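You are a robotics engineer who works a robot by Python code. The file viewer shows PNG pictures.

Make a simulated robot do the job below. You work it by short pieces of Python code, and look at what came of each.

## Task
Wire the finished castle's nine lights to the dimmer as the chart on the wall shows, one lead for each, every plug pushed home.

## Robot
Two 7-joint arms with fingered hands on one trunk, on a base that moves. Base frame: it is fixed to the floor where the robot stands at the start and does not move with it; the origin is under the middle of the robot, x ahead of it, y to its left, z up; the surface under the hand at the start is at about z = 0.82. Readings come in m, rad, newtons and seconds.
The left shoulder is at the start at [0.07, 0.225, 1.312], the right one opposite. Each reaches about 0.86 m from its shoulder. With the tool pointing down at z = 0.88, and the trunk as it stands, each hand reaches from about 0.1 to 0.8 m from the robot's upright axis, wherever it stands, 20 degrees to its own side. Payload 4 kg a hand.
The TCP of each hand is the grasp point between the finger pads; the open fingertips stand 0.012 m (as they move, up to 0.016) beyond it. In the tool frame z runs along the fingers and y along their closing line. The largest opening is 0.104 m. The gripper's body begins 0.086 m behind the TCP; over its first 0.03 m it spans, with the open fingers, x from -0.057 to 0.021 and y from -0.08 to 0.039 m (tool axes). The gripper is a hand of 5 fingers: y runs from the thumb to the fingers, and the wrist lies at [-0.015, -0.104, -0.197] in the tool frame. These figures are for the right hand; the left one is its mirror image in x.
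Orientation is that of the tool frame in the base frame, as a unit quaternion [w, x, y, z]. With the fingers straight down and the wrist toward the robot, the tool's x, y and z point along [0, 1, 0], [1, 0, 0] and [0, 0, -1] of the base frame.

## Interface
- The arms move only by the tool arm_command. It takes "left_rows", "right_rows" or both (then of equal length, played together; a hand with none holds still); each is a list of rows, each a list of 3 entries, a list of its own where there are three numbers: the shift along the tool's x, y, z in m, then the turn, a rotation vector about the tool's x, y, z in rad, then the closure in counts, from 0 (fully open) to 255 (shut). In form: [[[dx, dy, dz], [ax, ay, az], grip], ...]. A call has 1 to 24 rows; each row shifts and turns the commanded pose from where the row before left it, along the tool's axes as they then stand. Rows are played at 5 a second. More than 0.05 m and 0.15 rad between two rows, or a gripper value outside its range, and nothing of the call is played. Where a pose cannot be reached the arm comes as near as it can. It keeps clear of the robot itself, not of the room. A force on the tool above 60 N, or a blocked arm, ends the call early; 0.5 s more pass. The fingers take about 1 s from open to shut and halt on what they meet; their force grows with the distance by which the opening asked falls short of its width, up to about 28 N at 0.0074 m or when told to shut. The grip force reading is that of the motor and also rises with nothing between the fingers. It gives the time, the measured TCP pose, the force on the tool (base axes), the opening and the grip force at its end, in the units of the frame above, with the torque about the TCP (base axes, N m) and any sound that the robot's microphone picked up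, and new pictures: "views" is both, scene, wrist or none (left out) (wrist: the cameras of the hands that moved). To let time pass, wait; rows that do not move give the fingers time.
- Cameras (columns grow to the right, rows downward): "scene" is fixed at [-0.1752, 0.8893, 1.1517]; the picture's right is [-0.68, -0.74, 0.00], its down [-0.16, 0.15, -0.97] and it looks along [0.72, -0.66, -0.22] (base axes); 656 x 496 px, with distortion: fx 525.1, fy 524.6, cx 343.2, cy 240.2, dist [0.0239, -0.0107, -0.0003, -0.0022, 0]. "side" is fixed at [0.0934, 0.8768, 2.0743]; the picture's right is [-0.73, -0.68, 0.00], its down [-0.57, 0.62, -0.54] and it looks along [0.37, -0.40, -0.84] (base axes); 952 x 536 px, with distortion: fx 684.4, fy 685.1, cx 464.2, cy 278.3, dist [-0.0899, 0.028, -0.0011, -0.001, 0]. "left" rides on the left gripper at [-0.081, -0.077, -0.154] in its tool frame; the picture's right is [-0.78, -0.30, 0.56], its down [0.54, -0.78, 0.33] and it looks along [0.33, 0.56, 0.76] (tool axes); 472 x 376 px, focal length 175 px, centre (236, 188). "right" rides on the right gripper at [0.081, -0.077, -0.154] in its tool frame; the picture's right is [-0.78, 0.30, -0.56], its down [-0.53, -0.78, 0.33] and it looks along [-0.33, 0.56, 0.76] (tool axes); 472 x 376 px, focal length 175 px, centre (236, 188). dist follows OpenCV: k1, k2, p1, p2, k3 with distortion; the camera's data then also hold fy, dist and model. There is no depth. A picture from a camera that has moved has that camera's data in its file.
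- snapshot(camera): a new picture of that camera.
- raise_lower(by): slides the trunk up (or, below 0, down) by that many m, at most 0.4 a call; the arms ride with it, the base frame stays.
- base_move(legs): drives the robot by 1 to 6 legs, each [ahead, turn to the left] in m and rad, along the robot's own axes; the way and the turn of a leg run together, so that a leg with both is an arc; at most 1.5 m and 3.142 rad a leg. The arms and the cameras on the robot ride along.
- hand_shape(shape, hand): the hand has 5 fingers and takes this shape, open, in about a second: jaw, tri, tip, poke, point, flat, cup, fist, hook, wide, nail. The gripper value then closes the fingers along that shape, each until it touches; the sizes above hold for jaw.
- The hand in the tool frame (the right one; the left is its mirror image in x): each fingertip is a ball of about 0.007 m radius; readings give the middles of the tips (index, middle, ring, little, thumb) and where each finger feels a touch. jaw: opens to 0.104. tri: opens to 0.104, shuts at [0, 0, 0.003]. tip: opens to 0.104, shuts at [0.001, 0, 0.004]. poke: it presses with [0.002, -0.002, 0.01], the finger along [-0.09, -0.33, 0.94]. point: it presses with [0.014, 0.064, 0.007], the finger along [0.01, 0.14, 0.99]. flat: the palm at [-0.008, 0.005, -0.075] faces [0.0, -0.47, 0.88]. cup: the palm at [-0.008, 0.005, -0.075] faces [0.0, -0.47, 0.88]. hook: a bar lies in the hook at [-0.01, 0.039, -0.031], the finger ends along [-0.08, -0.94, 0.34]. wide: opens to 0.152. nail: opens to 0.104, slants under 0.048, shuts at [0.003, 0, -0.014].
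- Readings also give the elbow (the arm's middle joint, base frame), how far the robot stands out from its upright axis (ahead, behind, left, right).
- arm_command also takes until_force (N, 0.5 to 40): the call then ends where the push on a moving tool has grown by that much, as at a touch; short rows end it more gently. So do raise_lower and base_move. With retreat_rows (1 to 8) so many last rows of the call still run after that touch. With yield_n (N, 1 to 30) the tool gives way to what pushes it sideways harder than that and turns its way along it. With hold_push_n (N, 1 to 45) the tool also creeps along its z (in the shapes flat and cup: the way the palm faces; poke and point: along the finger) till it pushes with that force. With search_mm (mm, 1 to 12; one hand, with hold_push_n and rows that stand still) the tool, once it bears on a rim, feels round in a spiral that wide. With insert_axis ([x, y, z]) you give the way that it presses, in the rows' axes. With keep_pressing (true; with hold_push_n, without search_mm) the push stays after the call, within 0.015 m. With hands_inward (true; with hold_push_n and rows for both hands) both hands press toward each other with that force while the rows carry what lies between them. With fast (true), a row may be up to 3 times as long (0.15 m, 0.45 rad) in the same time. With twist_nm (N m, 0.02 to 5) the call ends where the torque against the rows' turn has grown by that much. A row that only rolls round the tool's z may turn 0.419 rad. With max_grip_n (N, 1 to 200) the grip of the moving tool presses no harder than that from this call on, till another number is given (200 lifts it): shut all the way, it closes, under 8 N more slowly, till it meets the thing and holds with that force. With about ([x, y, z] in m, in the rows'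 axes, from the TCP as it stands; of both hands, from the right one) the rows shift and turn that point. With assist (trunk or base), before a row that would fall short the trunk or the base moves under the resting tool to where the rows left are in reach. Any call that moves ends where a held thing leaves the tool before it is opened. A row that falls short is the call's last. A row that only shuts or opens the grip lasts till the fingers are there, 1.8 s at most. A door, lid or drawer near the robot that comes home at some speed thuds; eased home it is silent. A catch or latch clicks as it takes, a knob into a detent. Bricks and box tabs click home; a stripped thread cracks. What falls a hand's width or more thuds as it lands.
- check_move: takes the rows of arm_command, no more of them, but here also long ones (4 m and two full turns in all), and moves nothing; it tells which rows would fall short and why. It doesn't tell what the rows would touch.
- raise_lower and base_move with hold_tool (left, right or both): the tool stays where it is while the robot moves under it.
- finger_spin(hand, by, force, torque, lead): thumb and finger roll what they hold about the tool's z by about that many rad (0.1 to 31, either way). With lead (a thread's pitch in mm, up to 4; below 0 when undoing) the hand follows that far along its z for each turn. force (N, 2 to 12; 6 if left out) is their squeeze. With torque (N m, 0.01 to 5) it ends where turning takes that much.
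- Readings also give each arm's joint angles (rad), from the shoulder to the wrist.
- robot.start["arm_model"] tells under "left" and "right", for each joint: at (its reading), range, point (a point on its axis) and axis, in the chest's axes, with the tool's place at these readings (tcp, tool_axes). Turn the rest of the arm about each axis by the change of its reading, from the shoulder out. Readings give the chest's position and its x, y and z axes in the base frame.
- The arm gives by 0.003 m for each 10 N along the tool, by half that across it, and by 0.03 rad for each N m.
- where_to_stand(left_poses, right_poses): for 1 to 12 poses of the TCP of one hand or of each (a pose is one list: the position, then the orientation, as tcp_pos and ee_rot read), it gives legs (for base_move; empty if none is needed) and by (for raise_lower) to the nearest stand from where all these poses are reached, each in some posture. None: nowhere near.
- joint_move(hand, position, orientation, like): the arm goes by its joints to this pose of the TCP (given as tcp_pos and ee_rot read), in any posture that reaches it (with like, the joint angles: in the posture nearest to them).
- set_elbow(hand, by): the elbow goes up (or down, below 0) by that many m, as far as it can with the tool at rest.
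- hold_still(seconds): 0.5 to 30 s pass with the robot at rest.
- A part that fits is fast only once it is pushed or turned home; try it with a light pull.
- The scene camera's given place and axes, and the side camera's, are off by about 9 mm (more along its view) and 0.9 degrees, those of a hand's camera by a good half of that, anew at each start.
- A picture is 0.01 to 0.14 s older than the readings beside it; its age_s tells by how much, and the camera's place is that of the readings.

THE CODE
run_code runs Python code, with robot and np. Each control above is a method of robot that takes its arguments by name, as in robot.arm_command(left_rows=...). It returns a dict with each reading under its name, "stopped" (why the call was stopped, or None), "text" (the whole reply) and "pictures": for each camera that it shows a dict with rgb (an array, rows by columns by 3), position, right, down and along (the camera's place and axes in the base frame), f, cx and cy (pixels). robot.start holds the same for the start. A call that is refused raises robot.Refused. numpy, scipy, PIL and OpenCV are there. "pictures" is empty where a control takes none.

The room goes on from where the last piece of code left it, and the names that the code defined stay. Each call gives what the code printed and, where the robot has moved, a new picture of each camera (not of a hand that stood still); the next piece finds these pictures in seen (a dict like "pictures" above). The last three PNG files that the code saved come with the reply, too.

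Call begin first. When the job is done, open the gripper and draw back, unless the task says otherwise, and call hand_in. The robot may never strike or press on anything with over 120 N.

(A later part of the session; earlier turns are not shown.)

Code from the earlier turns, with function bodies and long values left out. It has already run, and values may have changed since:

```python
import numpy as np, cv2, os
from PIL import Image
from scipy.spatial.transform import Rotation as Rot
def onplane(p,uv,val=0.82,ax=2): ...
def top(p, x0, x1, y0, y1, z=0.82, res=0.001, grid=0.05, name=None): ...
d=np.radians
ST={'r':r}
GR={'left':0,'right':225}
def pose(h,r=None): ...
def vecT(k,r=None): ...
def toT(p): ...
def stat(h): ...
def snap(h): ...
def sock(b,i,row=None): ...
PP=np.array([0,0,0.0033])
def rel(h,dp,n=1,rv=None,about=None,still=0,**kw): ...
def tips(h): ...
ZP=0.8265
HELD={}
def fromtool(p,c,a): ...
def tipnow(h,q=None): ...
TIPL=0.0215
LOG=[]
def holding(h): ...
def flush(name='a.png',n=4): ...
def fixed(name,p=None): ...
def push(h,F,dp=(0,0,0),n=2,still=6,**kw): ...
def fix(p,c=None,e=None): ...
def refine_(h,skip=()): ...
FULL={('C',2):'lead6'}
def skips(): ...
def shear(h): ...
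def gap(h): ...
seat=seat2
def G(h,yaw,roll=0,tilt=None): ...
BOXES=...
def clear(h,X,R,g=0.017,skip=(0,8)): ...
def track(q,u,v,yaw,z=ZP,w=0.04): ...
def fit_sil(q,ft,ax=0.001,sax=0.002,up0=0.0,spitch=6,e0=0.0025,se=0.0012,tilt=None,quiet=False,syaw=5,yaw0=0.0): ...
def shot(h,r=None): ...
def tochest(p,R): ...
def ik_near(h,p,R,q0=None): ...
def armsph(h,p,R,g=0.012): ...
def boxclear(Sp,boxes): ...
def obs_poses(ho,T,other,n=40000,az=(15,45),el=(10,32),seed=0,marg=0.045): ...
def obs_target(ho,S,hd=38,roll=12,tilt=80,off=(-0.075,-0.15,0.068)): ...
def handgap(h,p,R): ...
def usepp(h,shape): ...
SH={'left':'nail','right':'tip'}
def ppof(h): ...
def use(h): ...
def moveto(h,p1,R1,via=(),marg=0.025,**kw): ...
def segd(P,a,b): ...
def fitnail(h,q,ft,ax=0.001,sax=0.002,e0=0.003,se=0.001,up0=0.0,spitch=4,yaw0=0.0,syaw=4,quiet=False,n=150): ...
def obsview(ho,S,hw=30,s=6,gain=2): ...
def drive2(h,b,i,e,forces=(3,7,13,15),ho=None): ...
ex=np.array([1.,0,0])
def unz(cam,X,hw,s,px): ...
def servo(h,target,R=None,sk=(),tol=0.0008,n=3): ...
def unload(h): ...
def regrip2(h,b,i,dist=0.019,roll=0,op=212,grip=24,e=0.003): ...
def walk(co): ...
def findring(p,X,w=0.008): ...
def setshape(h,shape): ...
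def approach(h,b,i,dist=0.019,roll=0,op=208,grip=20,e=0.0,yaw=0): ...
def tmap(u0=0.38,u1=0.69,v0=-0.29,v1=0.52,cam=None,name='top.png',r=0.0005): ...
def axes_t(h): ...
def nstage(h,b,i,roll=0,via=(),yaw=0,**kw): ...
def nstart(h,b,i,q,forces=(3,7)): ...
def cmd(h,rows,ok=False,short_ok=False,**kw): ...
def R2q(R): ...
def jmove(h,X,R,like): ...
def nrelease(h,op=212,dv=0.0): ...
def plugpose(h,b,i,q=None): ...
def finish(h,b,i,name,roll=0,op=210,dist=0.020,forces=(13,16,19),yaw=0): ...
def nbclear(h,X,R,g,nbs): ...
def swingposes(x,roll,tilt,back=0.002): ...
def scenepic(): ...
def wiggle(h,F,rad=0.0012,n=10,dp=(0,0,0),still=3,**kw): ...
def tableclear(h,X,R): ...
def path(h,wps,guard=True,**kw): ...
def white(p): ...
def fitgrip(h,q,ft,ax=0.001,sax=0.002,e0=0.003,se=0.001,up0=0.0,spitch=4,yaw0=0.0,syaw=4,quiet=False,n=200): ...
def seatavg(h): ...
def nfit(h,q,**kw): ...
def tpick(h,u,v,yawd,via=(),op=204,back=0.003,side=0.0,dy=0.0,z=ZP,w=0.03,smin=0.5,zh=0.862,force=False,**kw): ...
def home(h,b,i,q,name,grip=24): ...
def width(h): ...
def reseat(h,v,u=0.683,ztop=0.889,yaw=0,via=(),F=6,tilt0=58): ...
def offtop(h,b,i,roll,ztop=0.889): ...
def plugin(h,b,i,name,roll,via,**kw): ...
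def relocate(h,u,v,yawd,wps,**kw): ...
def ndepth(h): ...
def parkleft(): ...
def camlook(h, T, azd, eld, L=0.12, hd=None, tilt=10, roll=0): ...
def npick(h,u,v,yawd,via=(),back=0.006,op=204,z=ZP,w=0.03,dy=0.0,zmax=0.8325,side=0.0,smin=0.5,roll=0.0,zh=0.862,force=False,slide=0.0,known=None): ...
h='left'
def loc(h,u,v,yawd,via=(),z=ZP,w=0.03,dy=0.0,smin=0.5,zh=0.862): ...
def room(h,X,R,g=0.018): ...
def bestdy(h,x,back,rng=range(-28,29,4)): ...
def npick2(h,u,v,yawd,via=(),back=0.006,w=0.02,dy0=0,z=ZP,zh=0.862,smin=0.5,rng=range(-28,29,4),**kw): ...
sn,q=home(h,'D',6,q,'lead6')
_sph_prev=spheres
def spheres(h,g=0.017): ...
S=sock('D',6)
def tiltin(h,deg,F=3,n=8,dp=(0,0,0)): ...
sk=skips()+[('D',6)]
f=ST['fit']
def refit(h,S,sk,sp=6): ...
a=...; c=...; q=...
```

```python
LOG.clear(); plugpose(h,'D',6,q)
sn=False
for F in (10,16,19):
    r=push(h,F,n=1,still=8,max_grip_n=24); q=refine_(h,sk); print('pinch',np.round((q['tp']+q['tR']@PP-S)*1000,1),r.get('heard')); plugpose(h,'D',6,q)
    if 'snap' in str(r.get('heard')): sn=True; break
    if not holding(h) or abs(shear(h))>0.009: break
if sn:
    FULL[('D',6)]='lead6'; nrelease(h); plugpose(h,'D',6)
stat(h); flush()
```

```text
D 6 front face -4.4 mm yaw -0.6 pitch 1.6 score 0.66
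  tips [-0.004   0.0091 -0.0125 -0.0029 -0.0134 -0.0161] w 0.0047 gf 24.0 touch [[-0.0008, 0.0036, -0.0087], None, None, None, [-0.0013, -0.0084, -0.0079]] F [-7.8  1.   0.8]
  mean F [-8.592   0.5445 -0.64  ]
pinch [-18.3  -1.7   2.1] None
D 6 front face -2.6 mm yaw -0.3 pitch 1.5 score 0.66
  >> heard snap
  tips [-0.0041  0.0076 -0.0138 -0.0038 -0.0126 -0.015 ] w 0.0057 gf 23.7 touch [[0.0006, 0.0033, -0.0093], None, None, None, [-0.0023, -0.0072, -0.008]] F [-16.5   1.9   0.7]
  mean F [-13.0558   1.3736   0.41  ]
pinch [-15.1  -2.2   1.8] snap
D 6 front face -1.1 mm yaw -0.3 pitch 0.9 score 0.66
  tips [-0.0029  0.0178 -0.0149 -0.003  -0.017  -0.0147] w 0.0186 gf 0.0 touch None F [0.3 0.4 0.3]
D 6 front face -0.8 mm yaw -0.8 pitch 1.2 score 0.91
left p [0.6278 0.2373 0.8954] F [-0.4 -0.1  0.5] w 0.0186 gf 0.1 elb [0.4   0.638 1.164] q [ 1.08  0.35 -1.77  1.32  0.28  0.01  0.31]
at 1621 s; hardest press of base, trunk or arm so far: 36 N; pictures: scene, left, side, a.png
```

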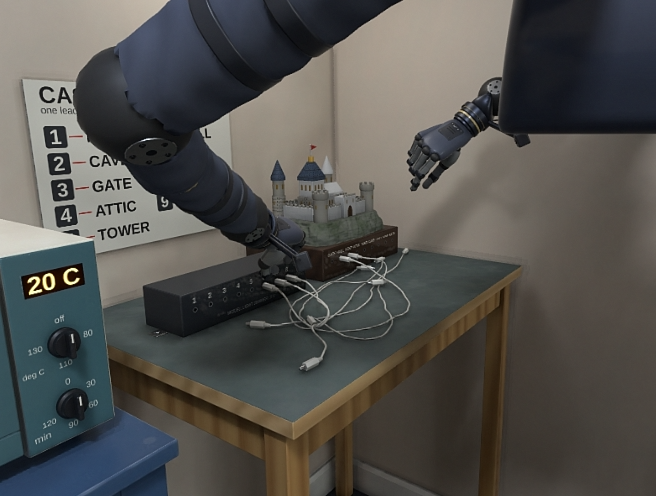

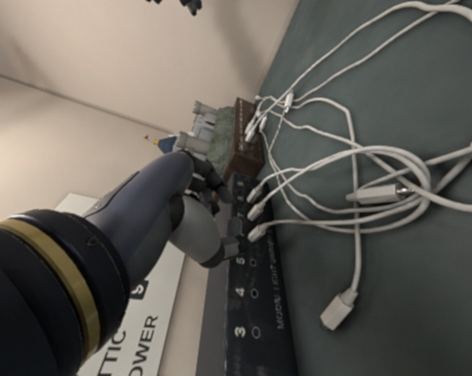

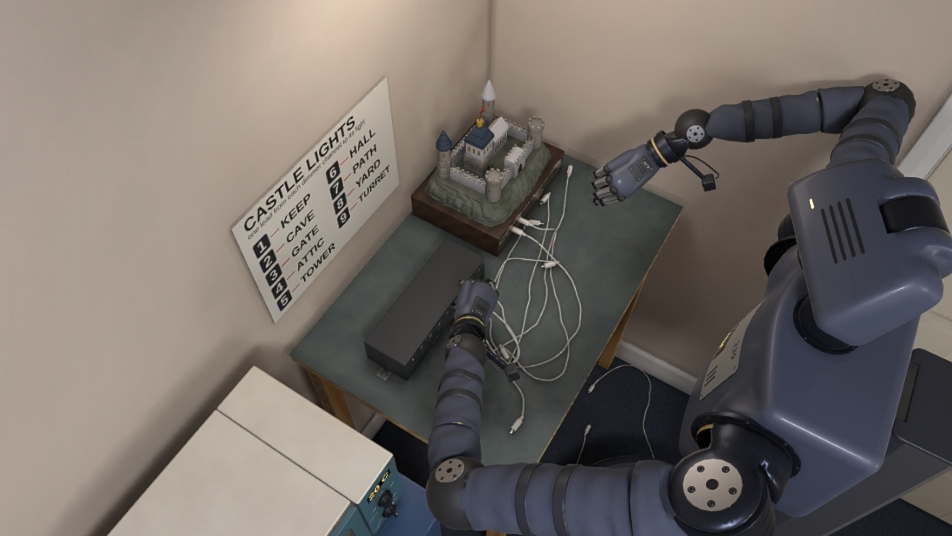

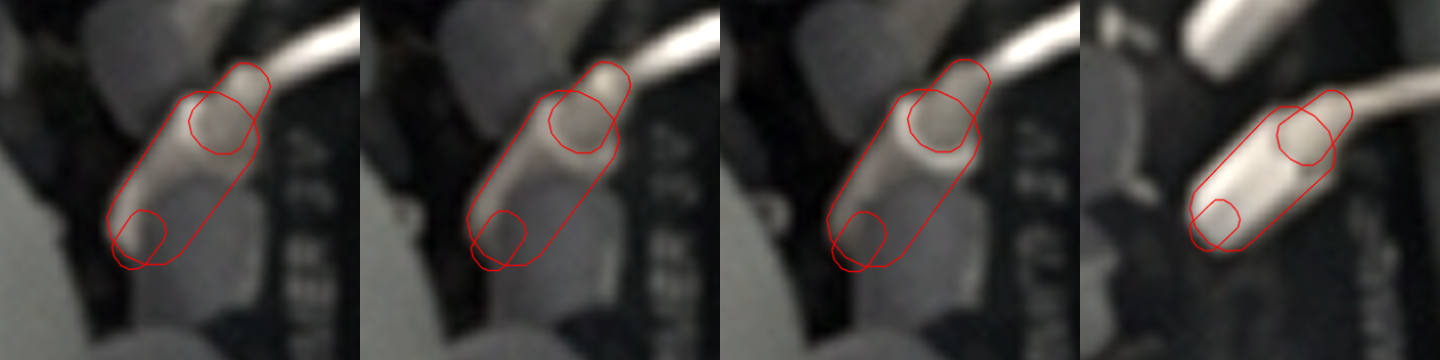

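```python
q=refine_(h,skips()); LOG.clear()
for i in (6,7,8): plugpose(h,'D',i,q)
flush()
def home(h,b,i,q,name,grip=24):
    S=sock(b,i); sk=skips()+[(b,i)]; e=tipnow(h,q)-S
    for k in range(2):
        rel(h,(max(-0.002-e[0],0.0002),-e[1]*0.8,-e[2]*0.8),n=1,still=1,views='wrist'); q=refine_(h,sk); e=tipnow(h,q)-S; print('  pre',np.round(e*1000,1))
        if np.hypot(e[1],e[2])<0.0016: break
    for F in (3,5,10,16,19):
        if F==3: r=push(h,F,(0,-e[1]*0.7,-e[2]*0.7+1e-5),n=1,still=7)
        else:
            f=vecT(h+'_mean force') if h+'_mean force' in ST['r'] else vecT(h+'_wrist_force'); dp=np.clip(np.array([0,f[1],f[2]])*0.00025,-0.001,0.001)
            if F==5: r=wiggle(h,F,0.0009,8,dp,still=3)
            else: r=push(h,F,dp,n=1,still=8,max_grip_n=grip)
        if not holding(h): print('LOST'); return False,q
        q=refine_(h,sk); e=tipnow(h,q)-S; pn=q['tp']+q['tR']@PP-S
        print('t',ST['r']['clock'],'F',F,'rigid',np.round(e*1000,1),'pinch',np.round(pn*1000,1)); ff,s=plugpose(h,b,i,q)
        if 'snap' in str(r.get('heard')): FULL[(b,i)]=name; return True,q
        t=r[h+'_touch']
        if any(t[j] is not None for j in (1,2,3)): print('OTHER FINGER TOUCHES'); return False,q
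        if F==5 and e[0]<0.0035: print('NOT IN'); return False,q
        if abs(shear(h))>0.009 or (SH[h]=='tip' and abs(seat(h))>0.004): print('SHIFTED'); return False,q
        if pn[0]>-0.0095: print('FINGERS AT FACE'); return False,q
    return False,q
top(q,0.36,0.68,0.15,0.48,z=0.825,res=0.0004,grid=0.02,name='b.png'); tmap(0.35,0.69)
```

```text
D 6 front face -0.8 mm yaw -0.8 pitch 1.2 score 0.91
D 7 front face -0.2 mm yaw -0.1 pitch -0.0 score 0.92
D 8 front face -1.5 mm yaw 0.2 pitch -0.2 score 0.92
at 1626 s; hardest press of base, trunk or arm so far: 36 N; pictures: a.png, b.png, top.png
```

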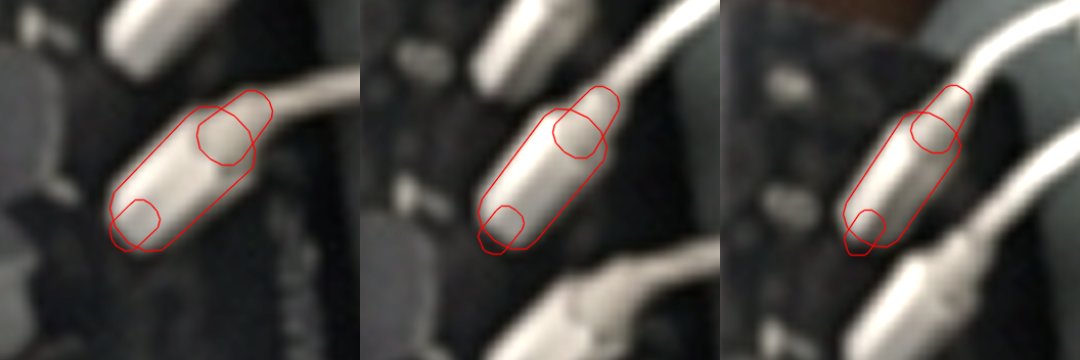

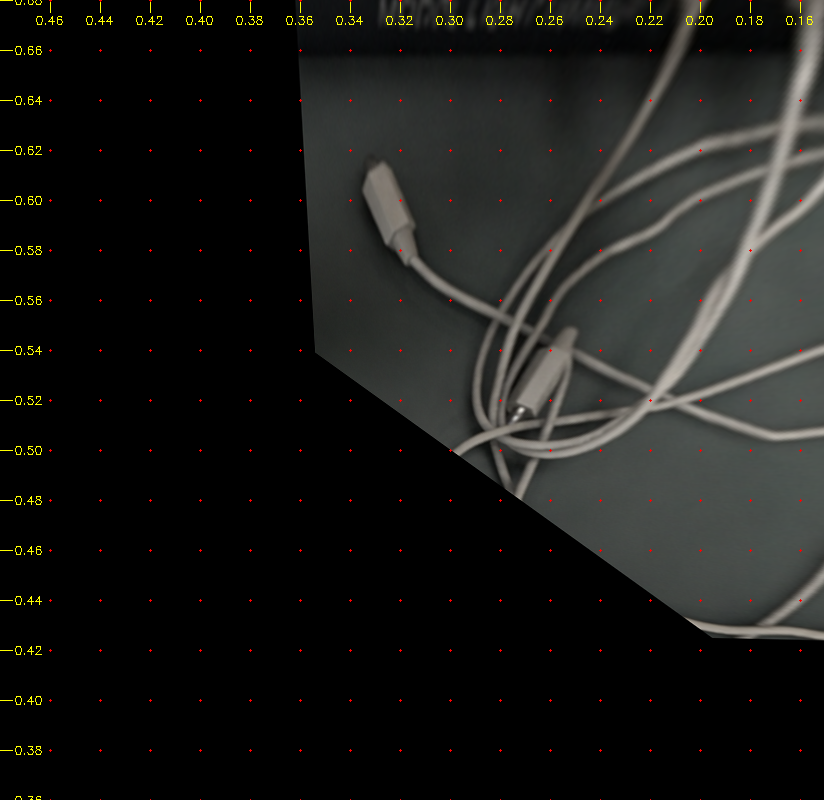

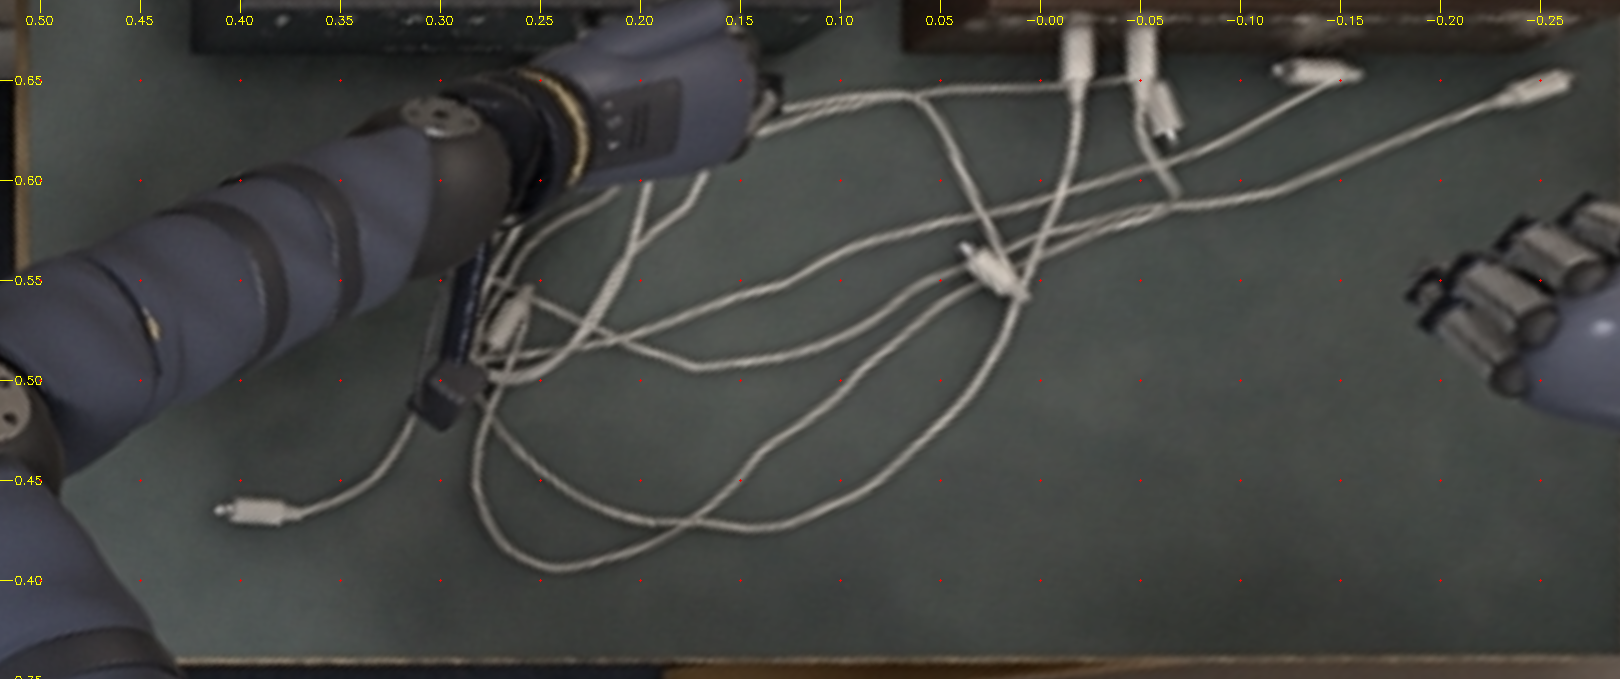

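```python
def full(h,u,v,yaw,b,i,name,roll,via0=(),via=(),back=0.005,**kw):
    LOG.clear(); use(h)
    if not npick2(h,u,v,yaw,via=via0,back=back,roll=-3,op=205,**kw): print('PICK FAILED'); return False
    if width(h)<0.0050: print('WEAK GRIP'); return False
    q=nstage(h,b,i,roll=roll,via=via); ST['q']=q
    if q is None or ST['fit'][4]<12: print('STAGE?'); return False
    c=clear(h,sock(b,i)-[0.016,0,-0.001],q['tR'],0.0115); print('  clear at home',c)
    if c[0]<0.002: print('TOO STEEP'); return False
    sn,q=home(h,b,i,q,name); ST['q']=q
    if sn: nrelease(h); plugpose(h,b,i)
    return sn
TILT=d(36); h='left'
sn=full(h,0.598,0.325,22,'D',5,'leadD',-20,via0=[((0.585,0.31,0.895),G(h,10,0,32))],via=[((0.605,0.30,0.858),G(h,8,-10),0.015)]); print(sn); stat(h); flush(n=5)
```

```text
t 1631.8 at [0.5965 0.3256] 24.0 0.82
t 1633.4 at [0.5965 0.3251] 23.0 0.81
  dy 0 room 32.1
STOPPED left stopped in row 6 (left hand): the force on the tool changed by as much as was asked; the commanded pose now lies on the row's line, as far along as the tool got
  touch [0.5924 0.3236 0.8294]
  tips [-0.0036  0.0171 -0.0137 -0.0025 -0.0181 -0.015 ] w 0.021 gf 0.0 touch [None, None, None, None, [-0.0075, -0.0165, -0.0083]] F [ 1.5 -0.9  3.6]
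  tips [-0.0039  0.0103 -0.0129 -0.0021 -0.013  -0.0163] w 0.0079 gf 5.9 touch [[-0.0036, 0.0052, -0.0099], None, None, None, [-0.0011, -0.0069, -0.0113]] F [ 0.4 -0.1  4.1]
  z 0.8291 depth 0.003999999999999999
  tips [-0.0042  0.0091 -0.0128 -0.002  -0.0136 -0.0151] w 0.0061 gf 5.0 touch [[-0.0017, 0.0046, -0.0096], None, None, None, [-0.0007, -0.0076, -0.0097]] F [-0.2 -0.1 -1.1]
  tips [-0.0042  0.0091 -0.0128 -0.002  -0.0136 -0.0151] w 0.006 gf 5.5 touch [[-0.0026, 0.0038, -0.0094], None, None, None, [-0.0013, -0.0077, -0.0097]] F [0.2 0.1 0.4]
rings [('D', 2), ('D', 3)] shift mm [ 0.  -0.7  0.5] res 0.02
  nailfit: ax 3.7 e 1.8 yaw 0.0 noseup 3.9 score 27.2
t 1644.9 tip-sock [-9.6  2.6  2.1]
rings [('D', 2), ('D', 3)] shift mm [-0.1 -1.5 -0.2] res 0.04
  nailfit: ax 3.8 e 1.8 yaw -0.0 noseup 4.0 score 27.8
t 1646.7 tip-sock [-5.2 -0.3  1.1] axis [1.    0.006 0.006]
  tips [-0.0042  0.0091 -0.0128 -0.002  -0.0136 -0.0151] w 0.006 gf 5.1 touch [[-0.0012, 0.0031, -0.0097], None, None, None, [-0.0011, -0.0076, -0.0094]] F [ 0.1  0.3 -0.2]
  clear at home (0.0073, 'dimmer', 17)
  pre [-1.1 -0.2 -0.4]
  tips [-0.0042  0.0091 -0.0128 -0.0037 -0.0132 -0.0152] w 0.006 gf 5.3 touch [[-0.002, 0.0038, -0.0099], None, None, None, [-0.001, -0.0071, -0.0098]] F [-0.6 -0.5 -0.5]
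  mean F [-1.6116  0.1983  0.01  ]
t 1651.0 F 3 rigid [ 3.8 -0.2  0.6] pinch [-21.2  -1.3   2.9]
D 5 front face -6.7 mm yaw 0.3 pitch -1.0 score 0.65
  tips [-0.0042  0.0091 -0.0128 -0.0037 -0.0132 -0.0152] w 0.0061 gf 11.6 touch [[0.0006, 0.0045, -0.0091], None, None, None, [0.0002, -0.0079, -0.0078]] F [-5.4 -0.4 -0.5]
  mean F [-5.1537 -0.3212 -0.41  ]
t 1654.4 F 5 rigid [ 6.2 -1.1  0.6] pinch [-18.8  -2.1   2.9]
D 5 front face -6.5 mm yaw 0.9 pitch -0.7 score 0.65
  tips [-0.0042  0.0091 -0.0128 -0.0037 -0.0132 -0.0152] w 0.0047 gf 24.4 touch [[0.0003, 0.0031, -0.0082], None, None, None, [0.0001, -0.0082, -0.0074]] F [-9.6  0.9  0.8]
  mean F [-8.9825  0.8438  0.33  ]
t 1657.1 F 10 rigid [ 7.1 -1.4  0.8] pinch [-18.   -2.4   3.1]
D 5 front face -5.7 mm yaw 0.6 pitch -0.3 score 0.67
  >> heard snap
  tips [-0.0042  0.0091 -0.0128 -0.0038 -0.0129 -0.0145] w 0.0044 gf 24.3 touch [[-0.0001, 0.0034, -0.008], None, None, None, [-0.0006, -0.0082, -0.0081]] F [-15.7   3.7   0.7]
  mean F [-13.4285   1.924    1.45  ]
t 1660.1 F 16 rigid [11.7 -0.8  1.6] pinch [-13.4  -1.8   4. ]
D 5 front face -1.5 mm yaw 0.8 pitch -0.9 score 0.66
  tips [-0.0031  0.0178 -0.0139 -0.0031 -0.0175 -0.0142] w 0.0189 gf 0.1 touch None F [ 0.5  0.4 -0.4]
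D 5 front face 0.4 mm yaw -0.7 pitch 0.7 score 0.91
True
left p [0.6308 0.2681 0.8978] F [-0.2  0.6 -0.6] w 0.0185 gf 0.1 elb [0.389 0.66  1.164] q [ 1.07  0.43 -1.74  1.37 -0.03  0.01  0.6 ]
at 1667 s; hardest press of base, trunk or arm so far: 36 N; pictures: scene, left, side, a.png
```

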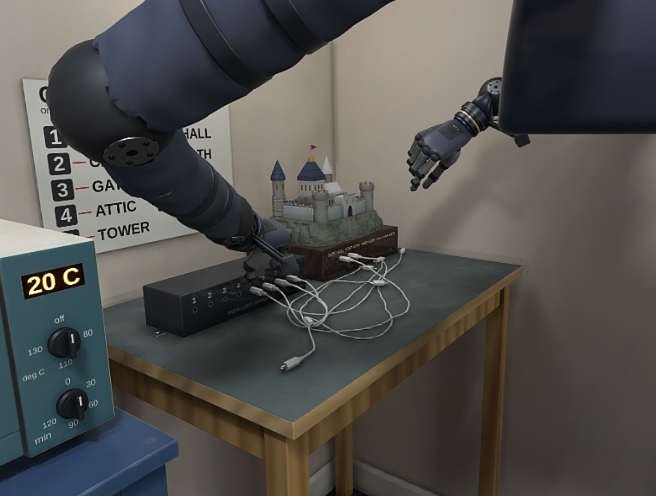

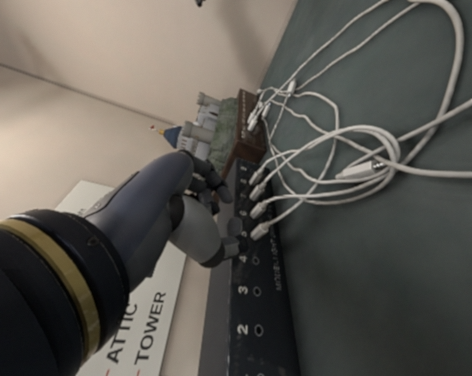

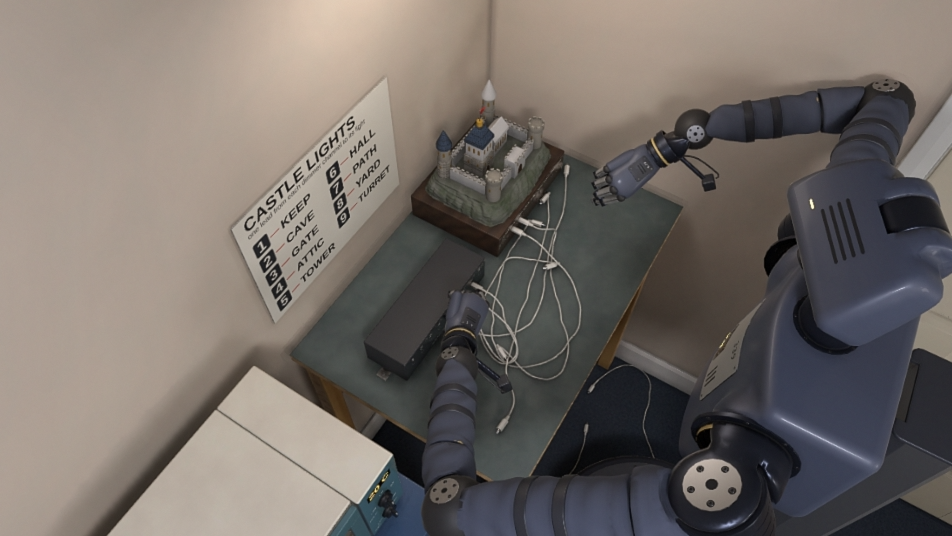

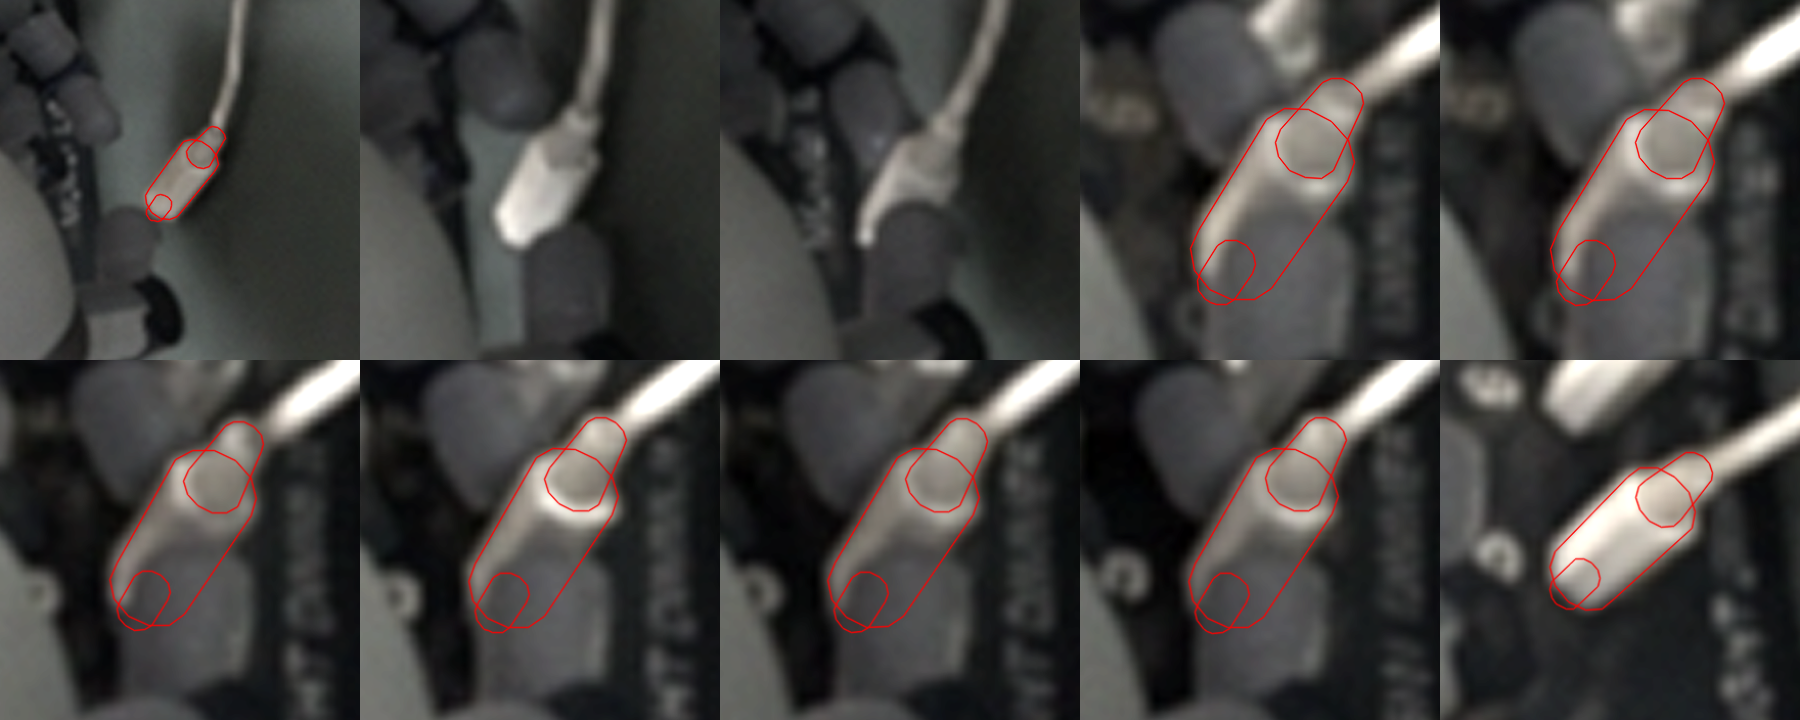

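```python
def sfind(px,yaw,cam='side'):
    c=fixed(cam,toT(robot.snapshot(camera=cam)['pictures'][cam])); P0=onplane(c,px,ZP); x,s=track(c,P0[0],P0[1],d(yaw),w=0.03); print('side fit',x[:2],round(np.degrees(x[2])),round(s,2)); return x,s
x,s=sfind((503,425),70)
if s>0.3:
    yw=np.degrees(x[2])
    sn=full(h,x[0],x[1],yw,'D',4,'leadC',-20,via0=[((0.54,0.35,0.90),G(h,yw/2,0,32))],via=[((0.50,0.385,0.856),G(h,yw*0.6,-3),0.02),((0.585,0.325,0.868),G(h,8,-12),0.02)],w=0.03); print(sn)
stat(h); flush(n=5)
```

```text
side fit [0.4519 0.4013] 87 0.85
t 1675.9 at [0.4431 0.3966] 87.4 0.87
t 1677.4 at [0.4412 0.3948] 87.6 0.83
  dy 0 room 164.0
STOPPED left stopped in row 6 (left hand): the force on the tool changed by as much as was asked; the commanded pose now lies on the row's line, as far along as the tool got
  touch [0.4421 0.3891 0.8289]
  tips [-0.0028  0.0176 -0.0139 -0.0031 -0.0175 -0.0149] w 0.0216 gf 0.1 touch [None, None, None, None, [-0.0075, -0.0176, -0.0078]] F [1.1 1.1 2.1]
  tips [-0.0037  0.0105 -0.013  -0.0019 -0.0127 -0.0155] w 0.0077 gf 5.8 touch [[-0.0053, 0.0049, -0.0109], None, None, None, [-0.0024, -0.0071, -0.0116]] F [-0.2  0.6  4.5]
  z 0.8280 depth 0.003
  tips [-0.0041  0.009  -0.0136 -0.0026 -0.0129 -0.0147] w 0.006 gf 4.8 touch [[-0.0041, 0.0034, -0.0128], None, None, None, [-0.0016, -0.0068, -0.0123]] F [ 0.   0.7 -0.1]
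  tips [-0.003   0.009  -0.0135 -0.0026 -0.0129 -0.0147] w 0.0044 gf 5.2 touch [[-0.0038, 0.0048, -0.011], None, None, None, [-0.0022, -0.0064, -0.0132]] F [ 0.5  0.5 -0.4]
rings [('D', 1), ('D', 2)] shift mm [-0.  -1.   0.2] res 0.03
  nailfit: ax 5.3 e 1.2 yaw 0.1 noseup 8.3 score 22.3
t 1691.6 tip-sock [-6.4  2.2  3.6]
rings [('D', 1), ('D', 2)] shift mm [-0.2 -0.5  0.5] res 0.2
  nailfit: ax 4.8 e 1.4 yaw 0.0 noseup 8.4 score 25.5
t 1693.7 tip-sock [-5.5  0.5  0.7] axis [1.    0.002 0.006]
  tips [-0.003   0.009  -0.0135 -0.0026 -0.0129 -0.0147] w 0.0044 gf 4.7 touch [[-0.0037, 0.004, -0.0125], None, None, None, [-0.0035, -0.0067, -0.0119]] F [ 0.2 -0.2  0.4]
  clear at home (0.0055, 'dimmer', 17)
  pre [-1.8 -0.2 -0.7]
  tips [-0.0037  0.009  -0.013  -0.0026 -0.0126 -0.0145] w 0.0052 gf 11.5 touch [[-0.0017, 0.0035, -0.0114], None, None, None, [-0.0018, -0.0078, -0.0124]] F [-2.  -0.2 -0.1]
  mean F [-1.6163 -0.5136  0.13  ]
t 1698.3 F 3 rigid [ 3.3 -0.   0.1] pinch [-22.9  -1.1   1.9]
D 4 front face -6.3 mm yaw -0.2 pitch 0.3 score 0.65
  tips [-0.004   0.0078 -0.0133 -0.0026 -0.0126 -0.0145] w 0.0052 gf 11.7 touch [[-0.0009, 0.0045, -0.01], None, None, None, [-0.0023, -0.0075, -0.0107]] F [-3.4 -0.7  0.5]
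  mean F [-4.6421 -1.1021  0.08  ]
t 1701.7 F 5 rigid [ 5.  -1.2  0.1] pinch [-21.1  -2.2   1.9]
D 4 front face -6.3 mm yaw 0.3 pitch 0.1 score 0.66
  tips [-0.004   0.0078 -0.0133 -0.004  -0.0123 -0.0155] w 0.0042 gf 24.1 touch [[-0.0012, 0.0039, -0.0101], None, None, None, [-0.0013, -0.0082, -0.0095]] F [-9.9 -0.6 -0.3]
  mean F [-8.4015 -0.0523 -0.15  ]
t 1704.4 F 10 rigid [ 6.9 -1.5 -0.5] pinch [-19.2  -2.4   1.4]
D 4 front face -5.4 mm yaw -0.2 pitch 1.0 score 0.66
  >> heard snap
  tips [-0.0044  0.0081 -0.0138 -0.0044 -0.0128 -0.0152] w 0.0046 gf 24.3 touch [[-0.0007, 0.0024, -0.0098], None, None, None, [-0.0028, -0.0088, -0.0096]] F [-16.4   1.5   1.1]
  mean F [-12.5439   0.5418   0.62  ]
t 1707.2 F 16 rigid [13.  -2.1 -0.5] pinch [-13.2  -2.9   1.3]
D 4 front face -1.5 mm yaw -0.2 pitch 0.5 score 0.68
  tips [-0.0034  0.0162 -0.0137 -0.0026 -0.0175 -0.0156] w 0.0184 gf 0.0 touch [None, None, [0.0277, -0.0039, -0.0337], None, None] F [-1.2  1.6  2.6]
D 4 front face -0.8 mm yaw -1.3 pitch 1.3 score 0.91
True
left p [0.6292 0.2986 0.895 ] F [0.1 0.2 0.2] w 0.0182 gf 0.1 elb [0.385 0.68  1.173] q [ 1.09  0.49 -1.75  1.38 -0.53  0.12  1.15]
at 1714 s; hardest press of base, trunk or arm so far: 36 N; pictures: scene, left, side, a.png
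```

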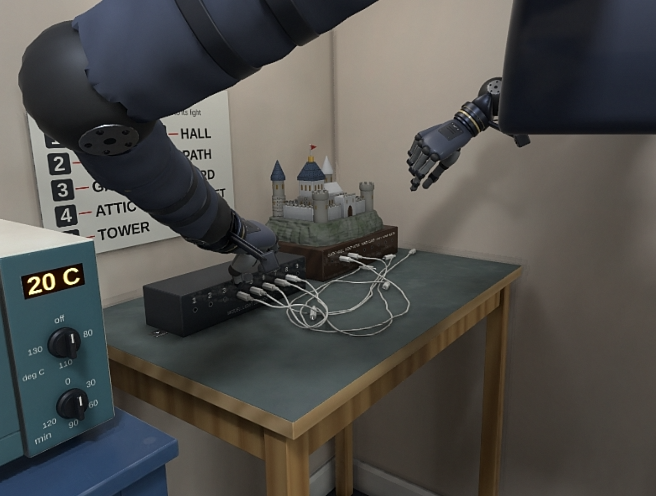

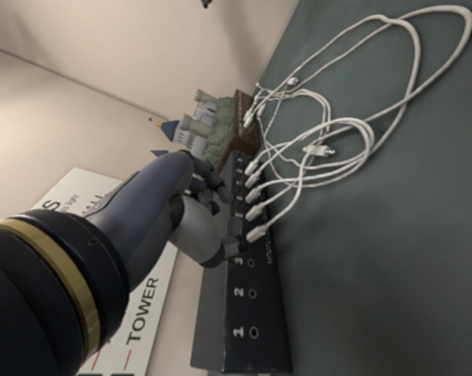

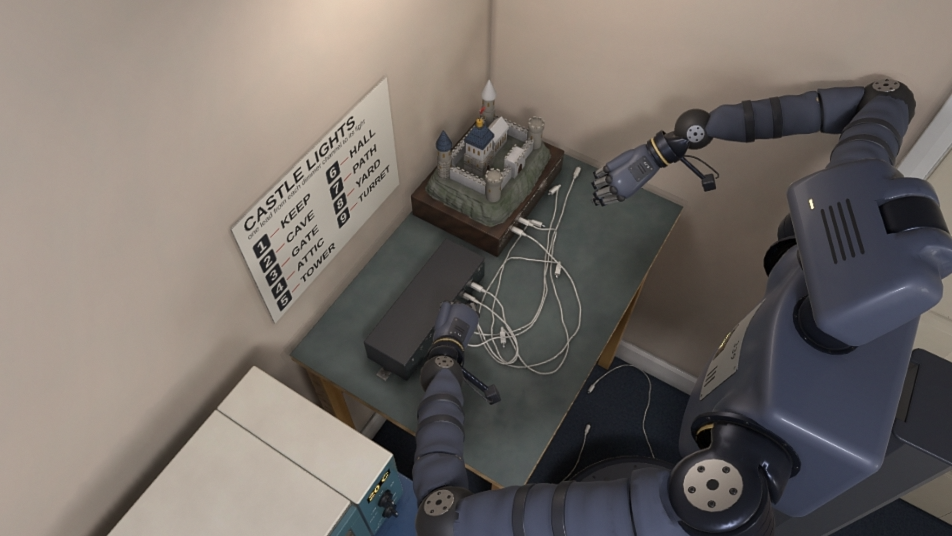

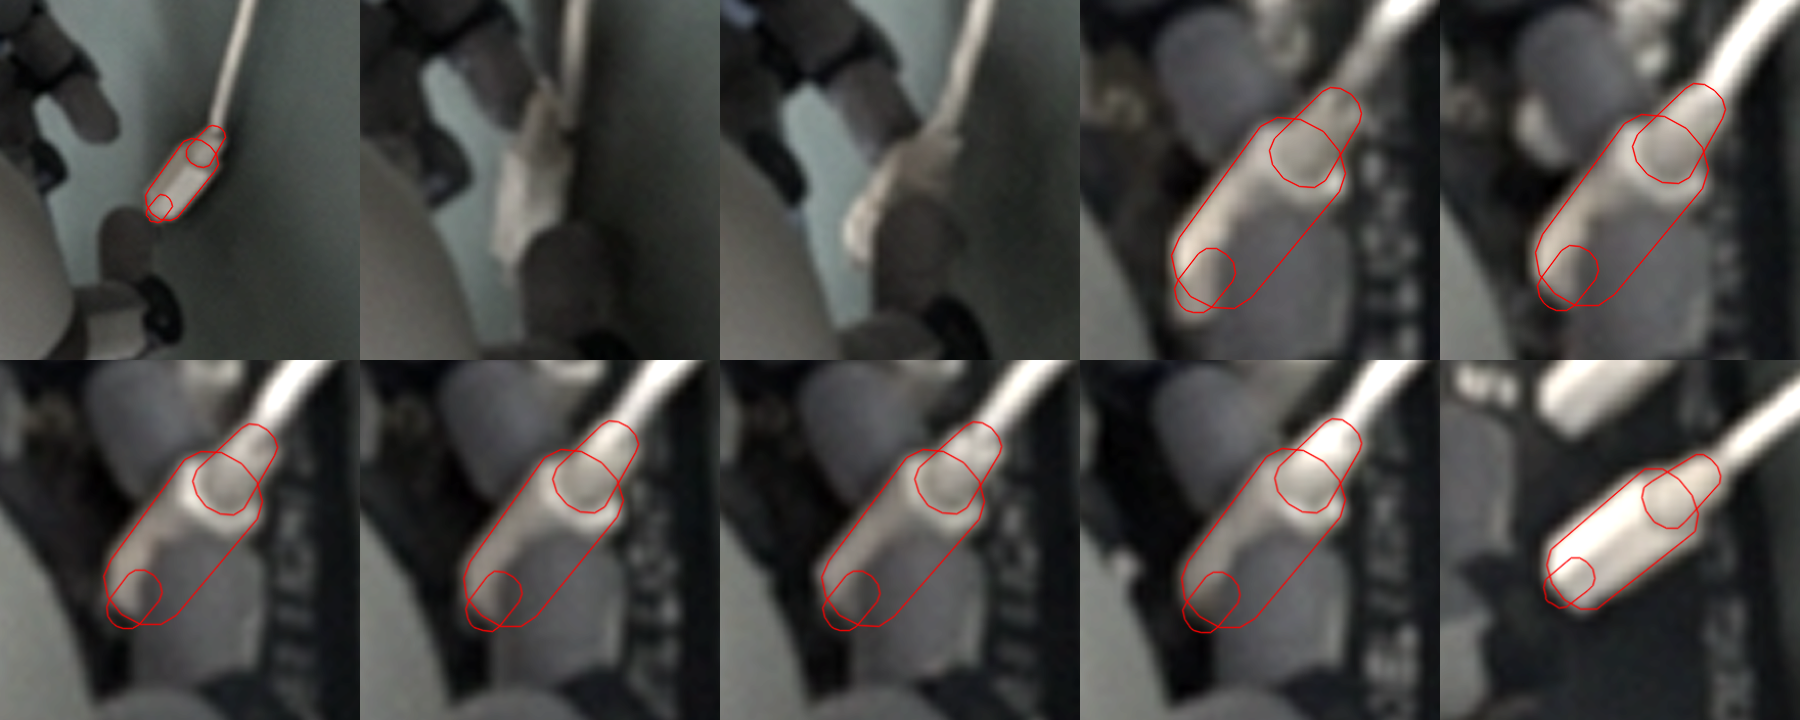

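```python
h='left'; use(h)
path(h,[((0.56,0.36,0.96),G(h,10,0,32)),((0.49,0.55,1.06),G(h,20,0,30))],tail=1); stat(h)
print(BOXES); stat('right')
tmap(0.35,0.69,r=0.0005)
```

```text
left p [0.4985 0.5519 1.0486] F [-0.4  0.4  0.3] w 0.0182 gf 0.0 elb [0.209 0.855 1.33 ] q [ 1.83  1.34 -2.22  2.34  0.82 -0.54 -0.05]
{'dimmer': ((0.661, 0.124, 0.8), (0.77, 0.4215, 0.889)), 'castle': ((0.661, -0.24, 0.8), (0.9, 0.068, 0.889)), 'rock': ((0.678, -0.225, 0.8), (0.9, 0.05, 1.0)), 'oven': ((0.5, 0.61, 0.6), (1.0, 1.0, 1.03)), 'wall': ((-1, -0.5, 0), (2, -0.305, 2))}
right p [ 0.4986 -0.051   1.0236] F [-0.7 -0.2  0.1] w 0.0211 gf 0.0 elb [ 0.113 -0.244  1.3  ] q [ 1.76  1.7  -2.17  2.08  1.88 -0.46 -1.56]
at 1723 s; hardest press of base, trunk or arm so far: 36 N; pictures: scene, left, side, top.png
```

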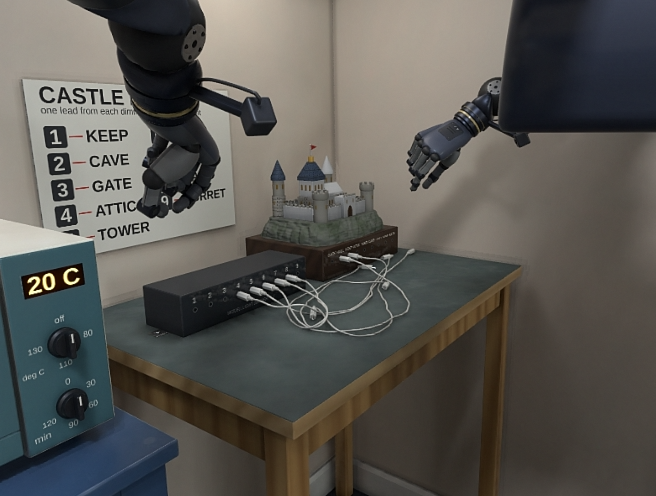

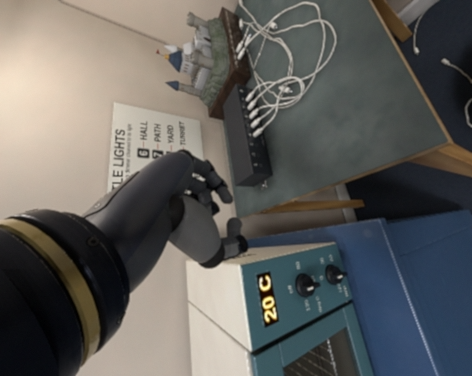

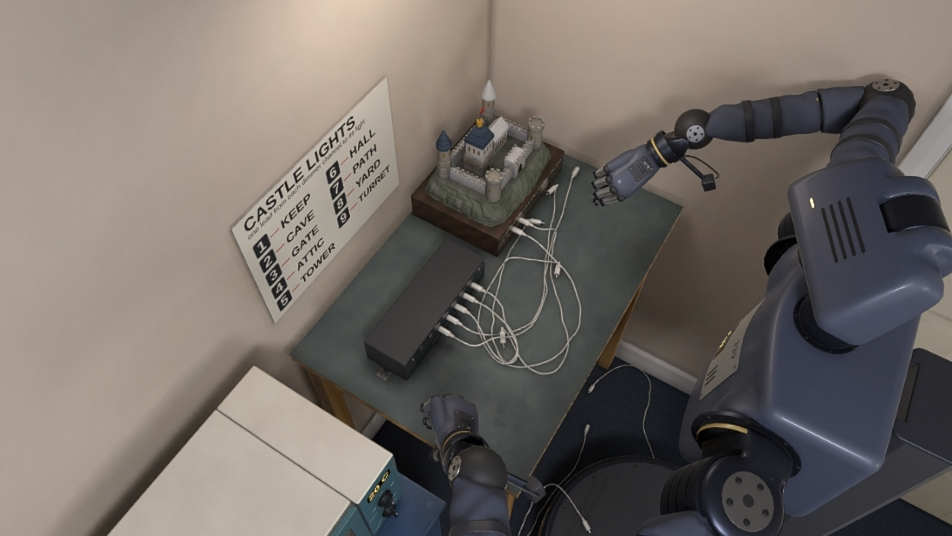

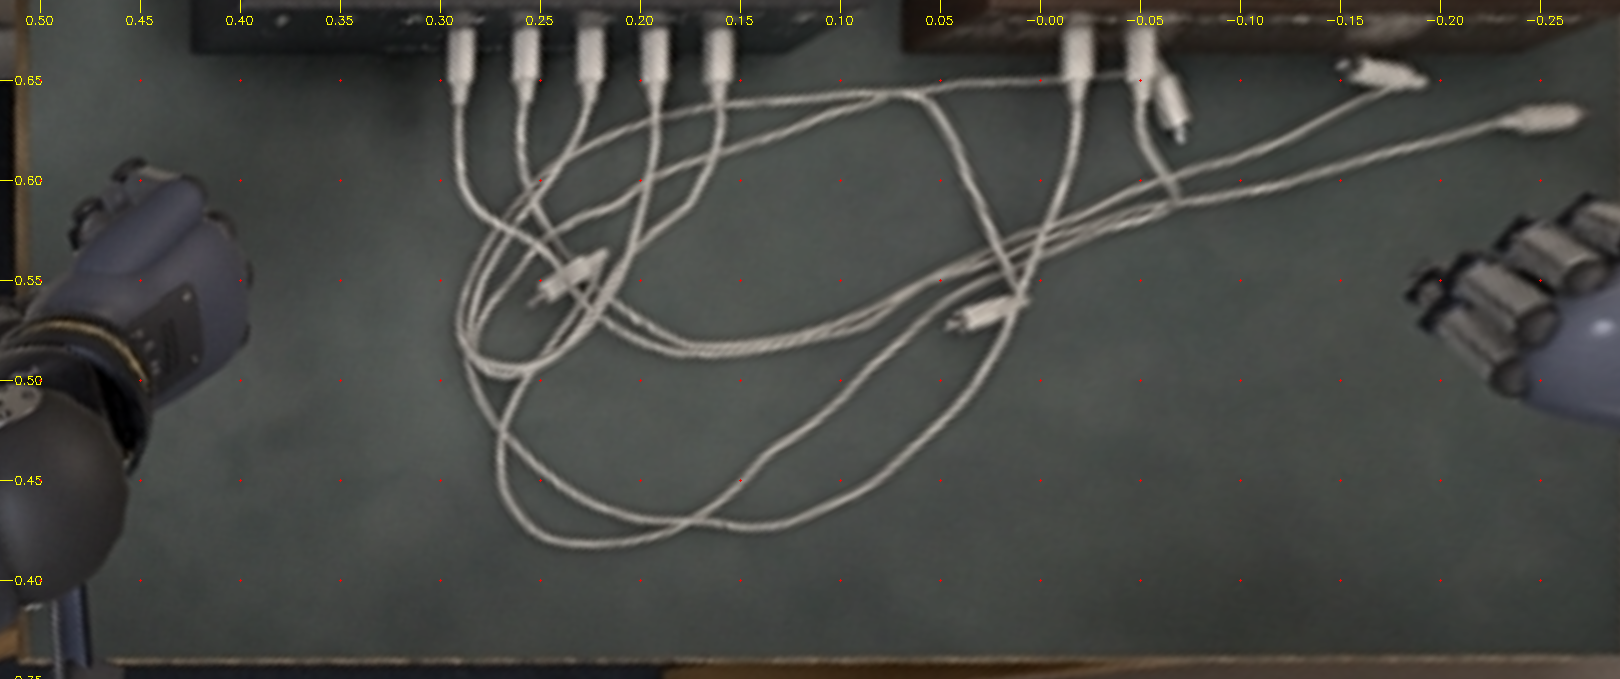

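```python
qr=fix(snap('right')); ql=fix(snap('left')); sd=fixed('side',toT(robot.snapshot(camera='side')['pictures']['side']))
Image.fromarray(np.hstack([cv2.resize((255*(np.clip(c['rgb']/255.,0,1))**0.7).astype(np.uint8),None,fx=1.8,fy=1.8,interpolation=cv2.INTER_CUBIC) for c in (ql,qr)])).save('a.png')
ims=[top(c,-0.3,0.7,-0.35,0.75,z=0.004,res=0.0018,grid=0.1) for c in (sd,ql,qr)]
Image.fromarray((255*(np.hstack(ims)/255.)**0.7).astype(np.uint8)).save('b.png')
print({k:v for k,v in ST['r'].items() if k not in('pictures','text') and not k.startswith('left') and not k.startswith('right')})
```

```text
{'stopped': None, 'clock': 1722.2, 'trunk travel left (down, up)': [-0.811, 0.129], 'robot x, y, heading': [-0.0003, 0.3162, 0.208], 'stands out': [0.481, 0.27, 0.616, 0.62], 'chest position': [-0.0042, 0.3157, 1.3184], 'chest axes': [[0.9789, 0.2041, 0.0], [-0.2041, 0.9789, -0.0001], [0.0, 0.0001, 1.0]], 'hardest press of base, trunk or arm so far': '36 N', 'stops so far': 4}
at 1729 s; hardest press of base, trunk or arm so far: 36 N; pictures: a.png, b.png
```

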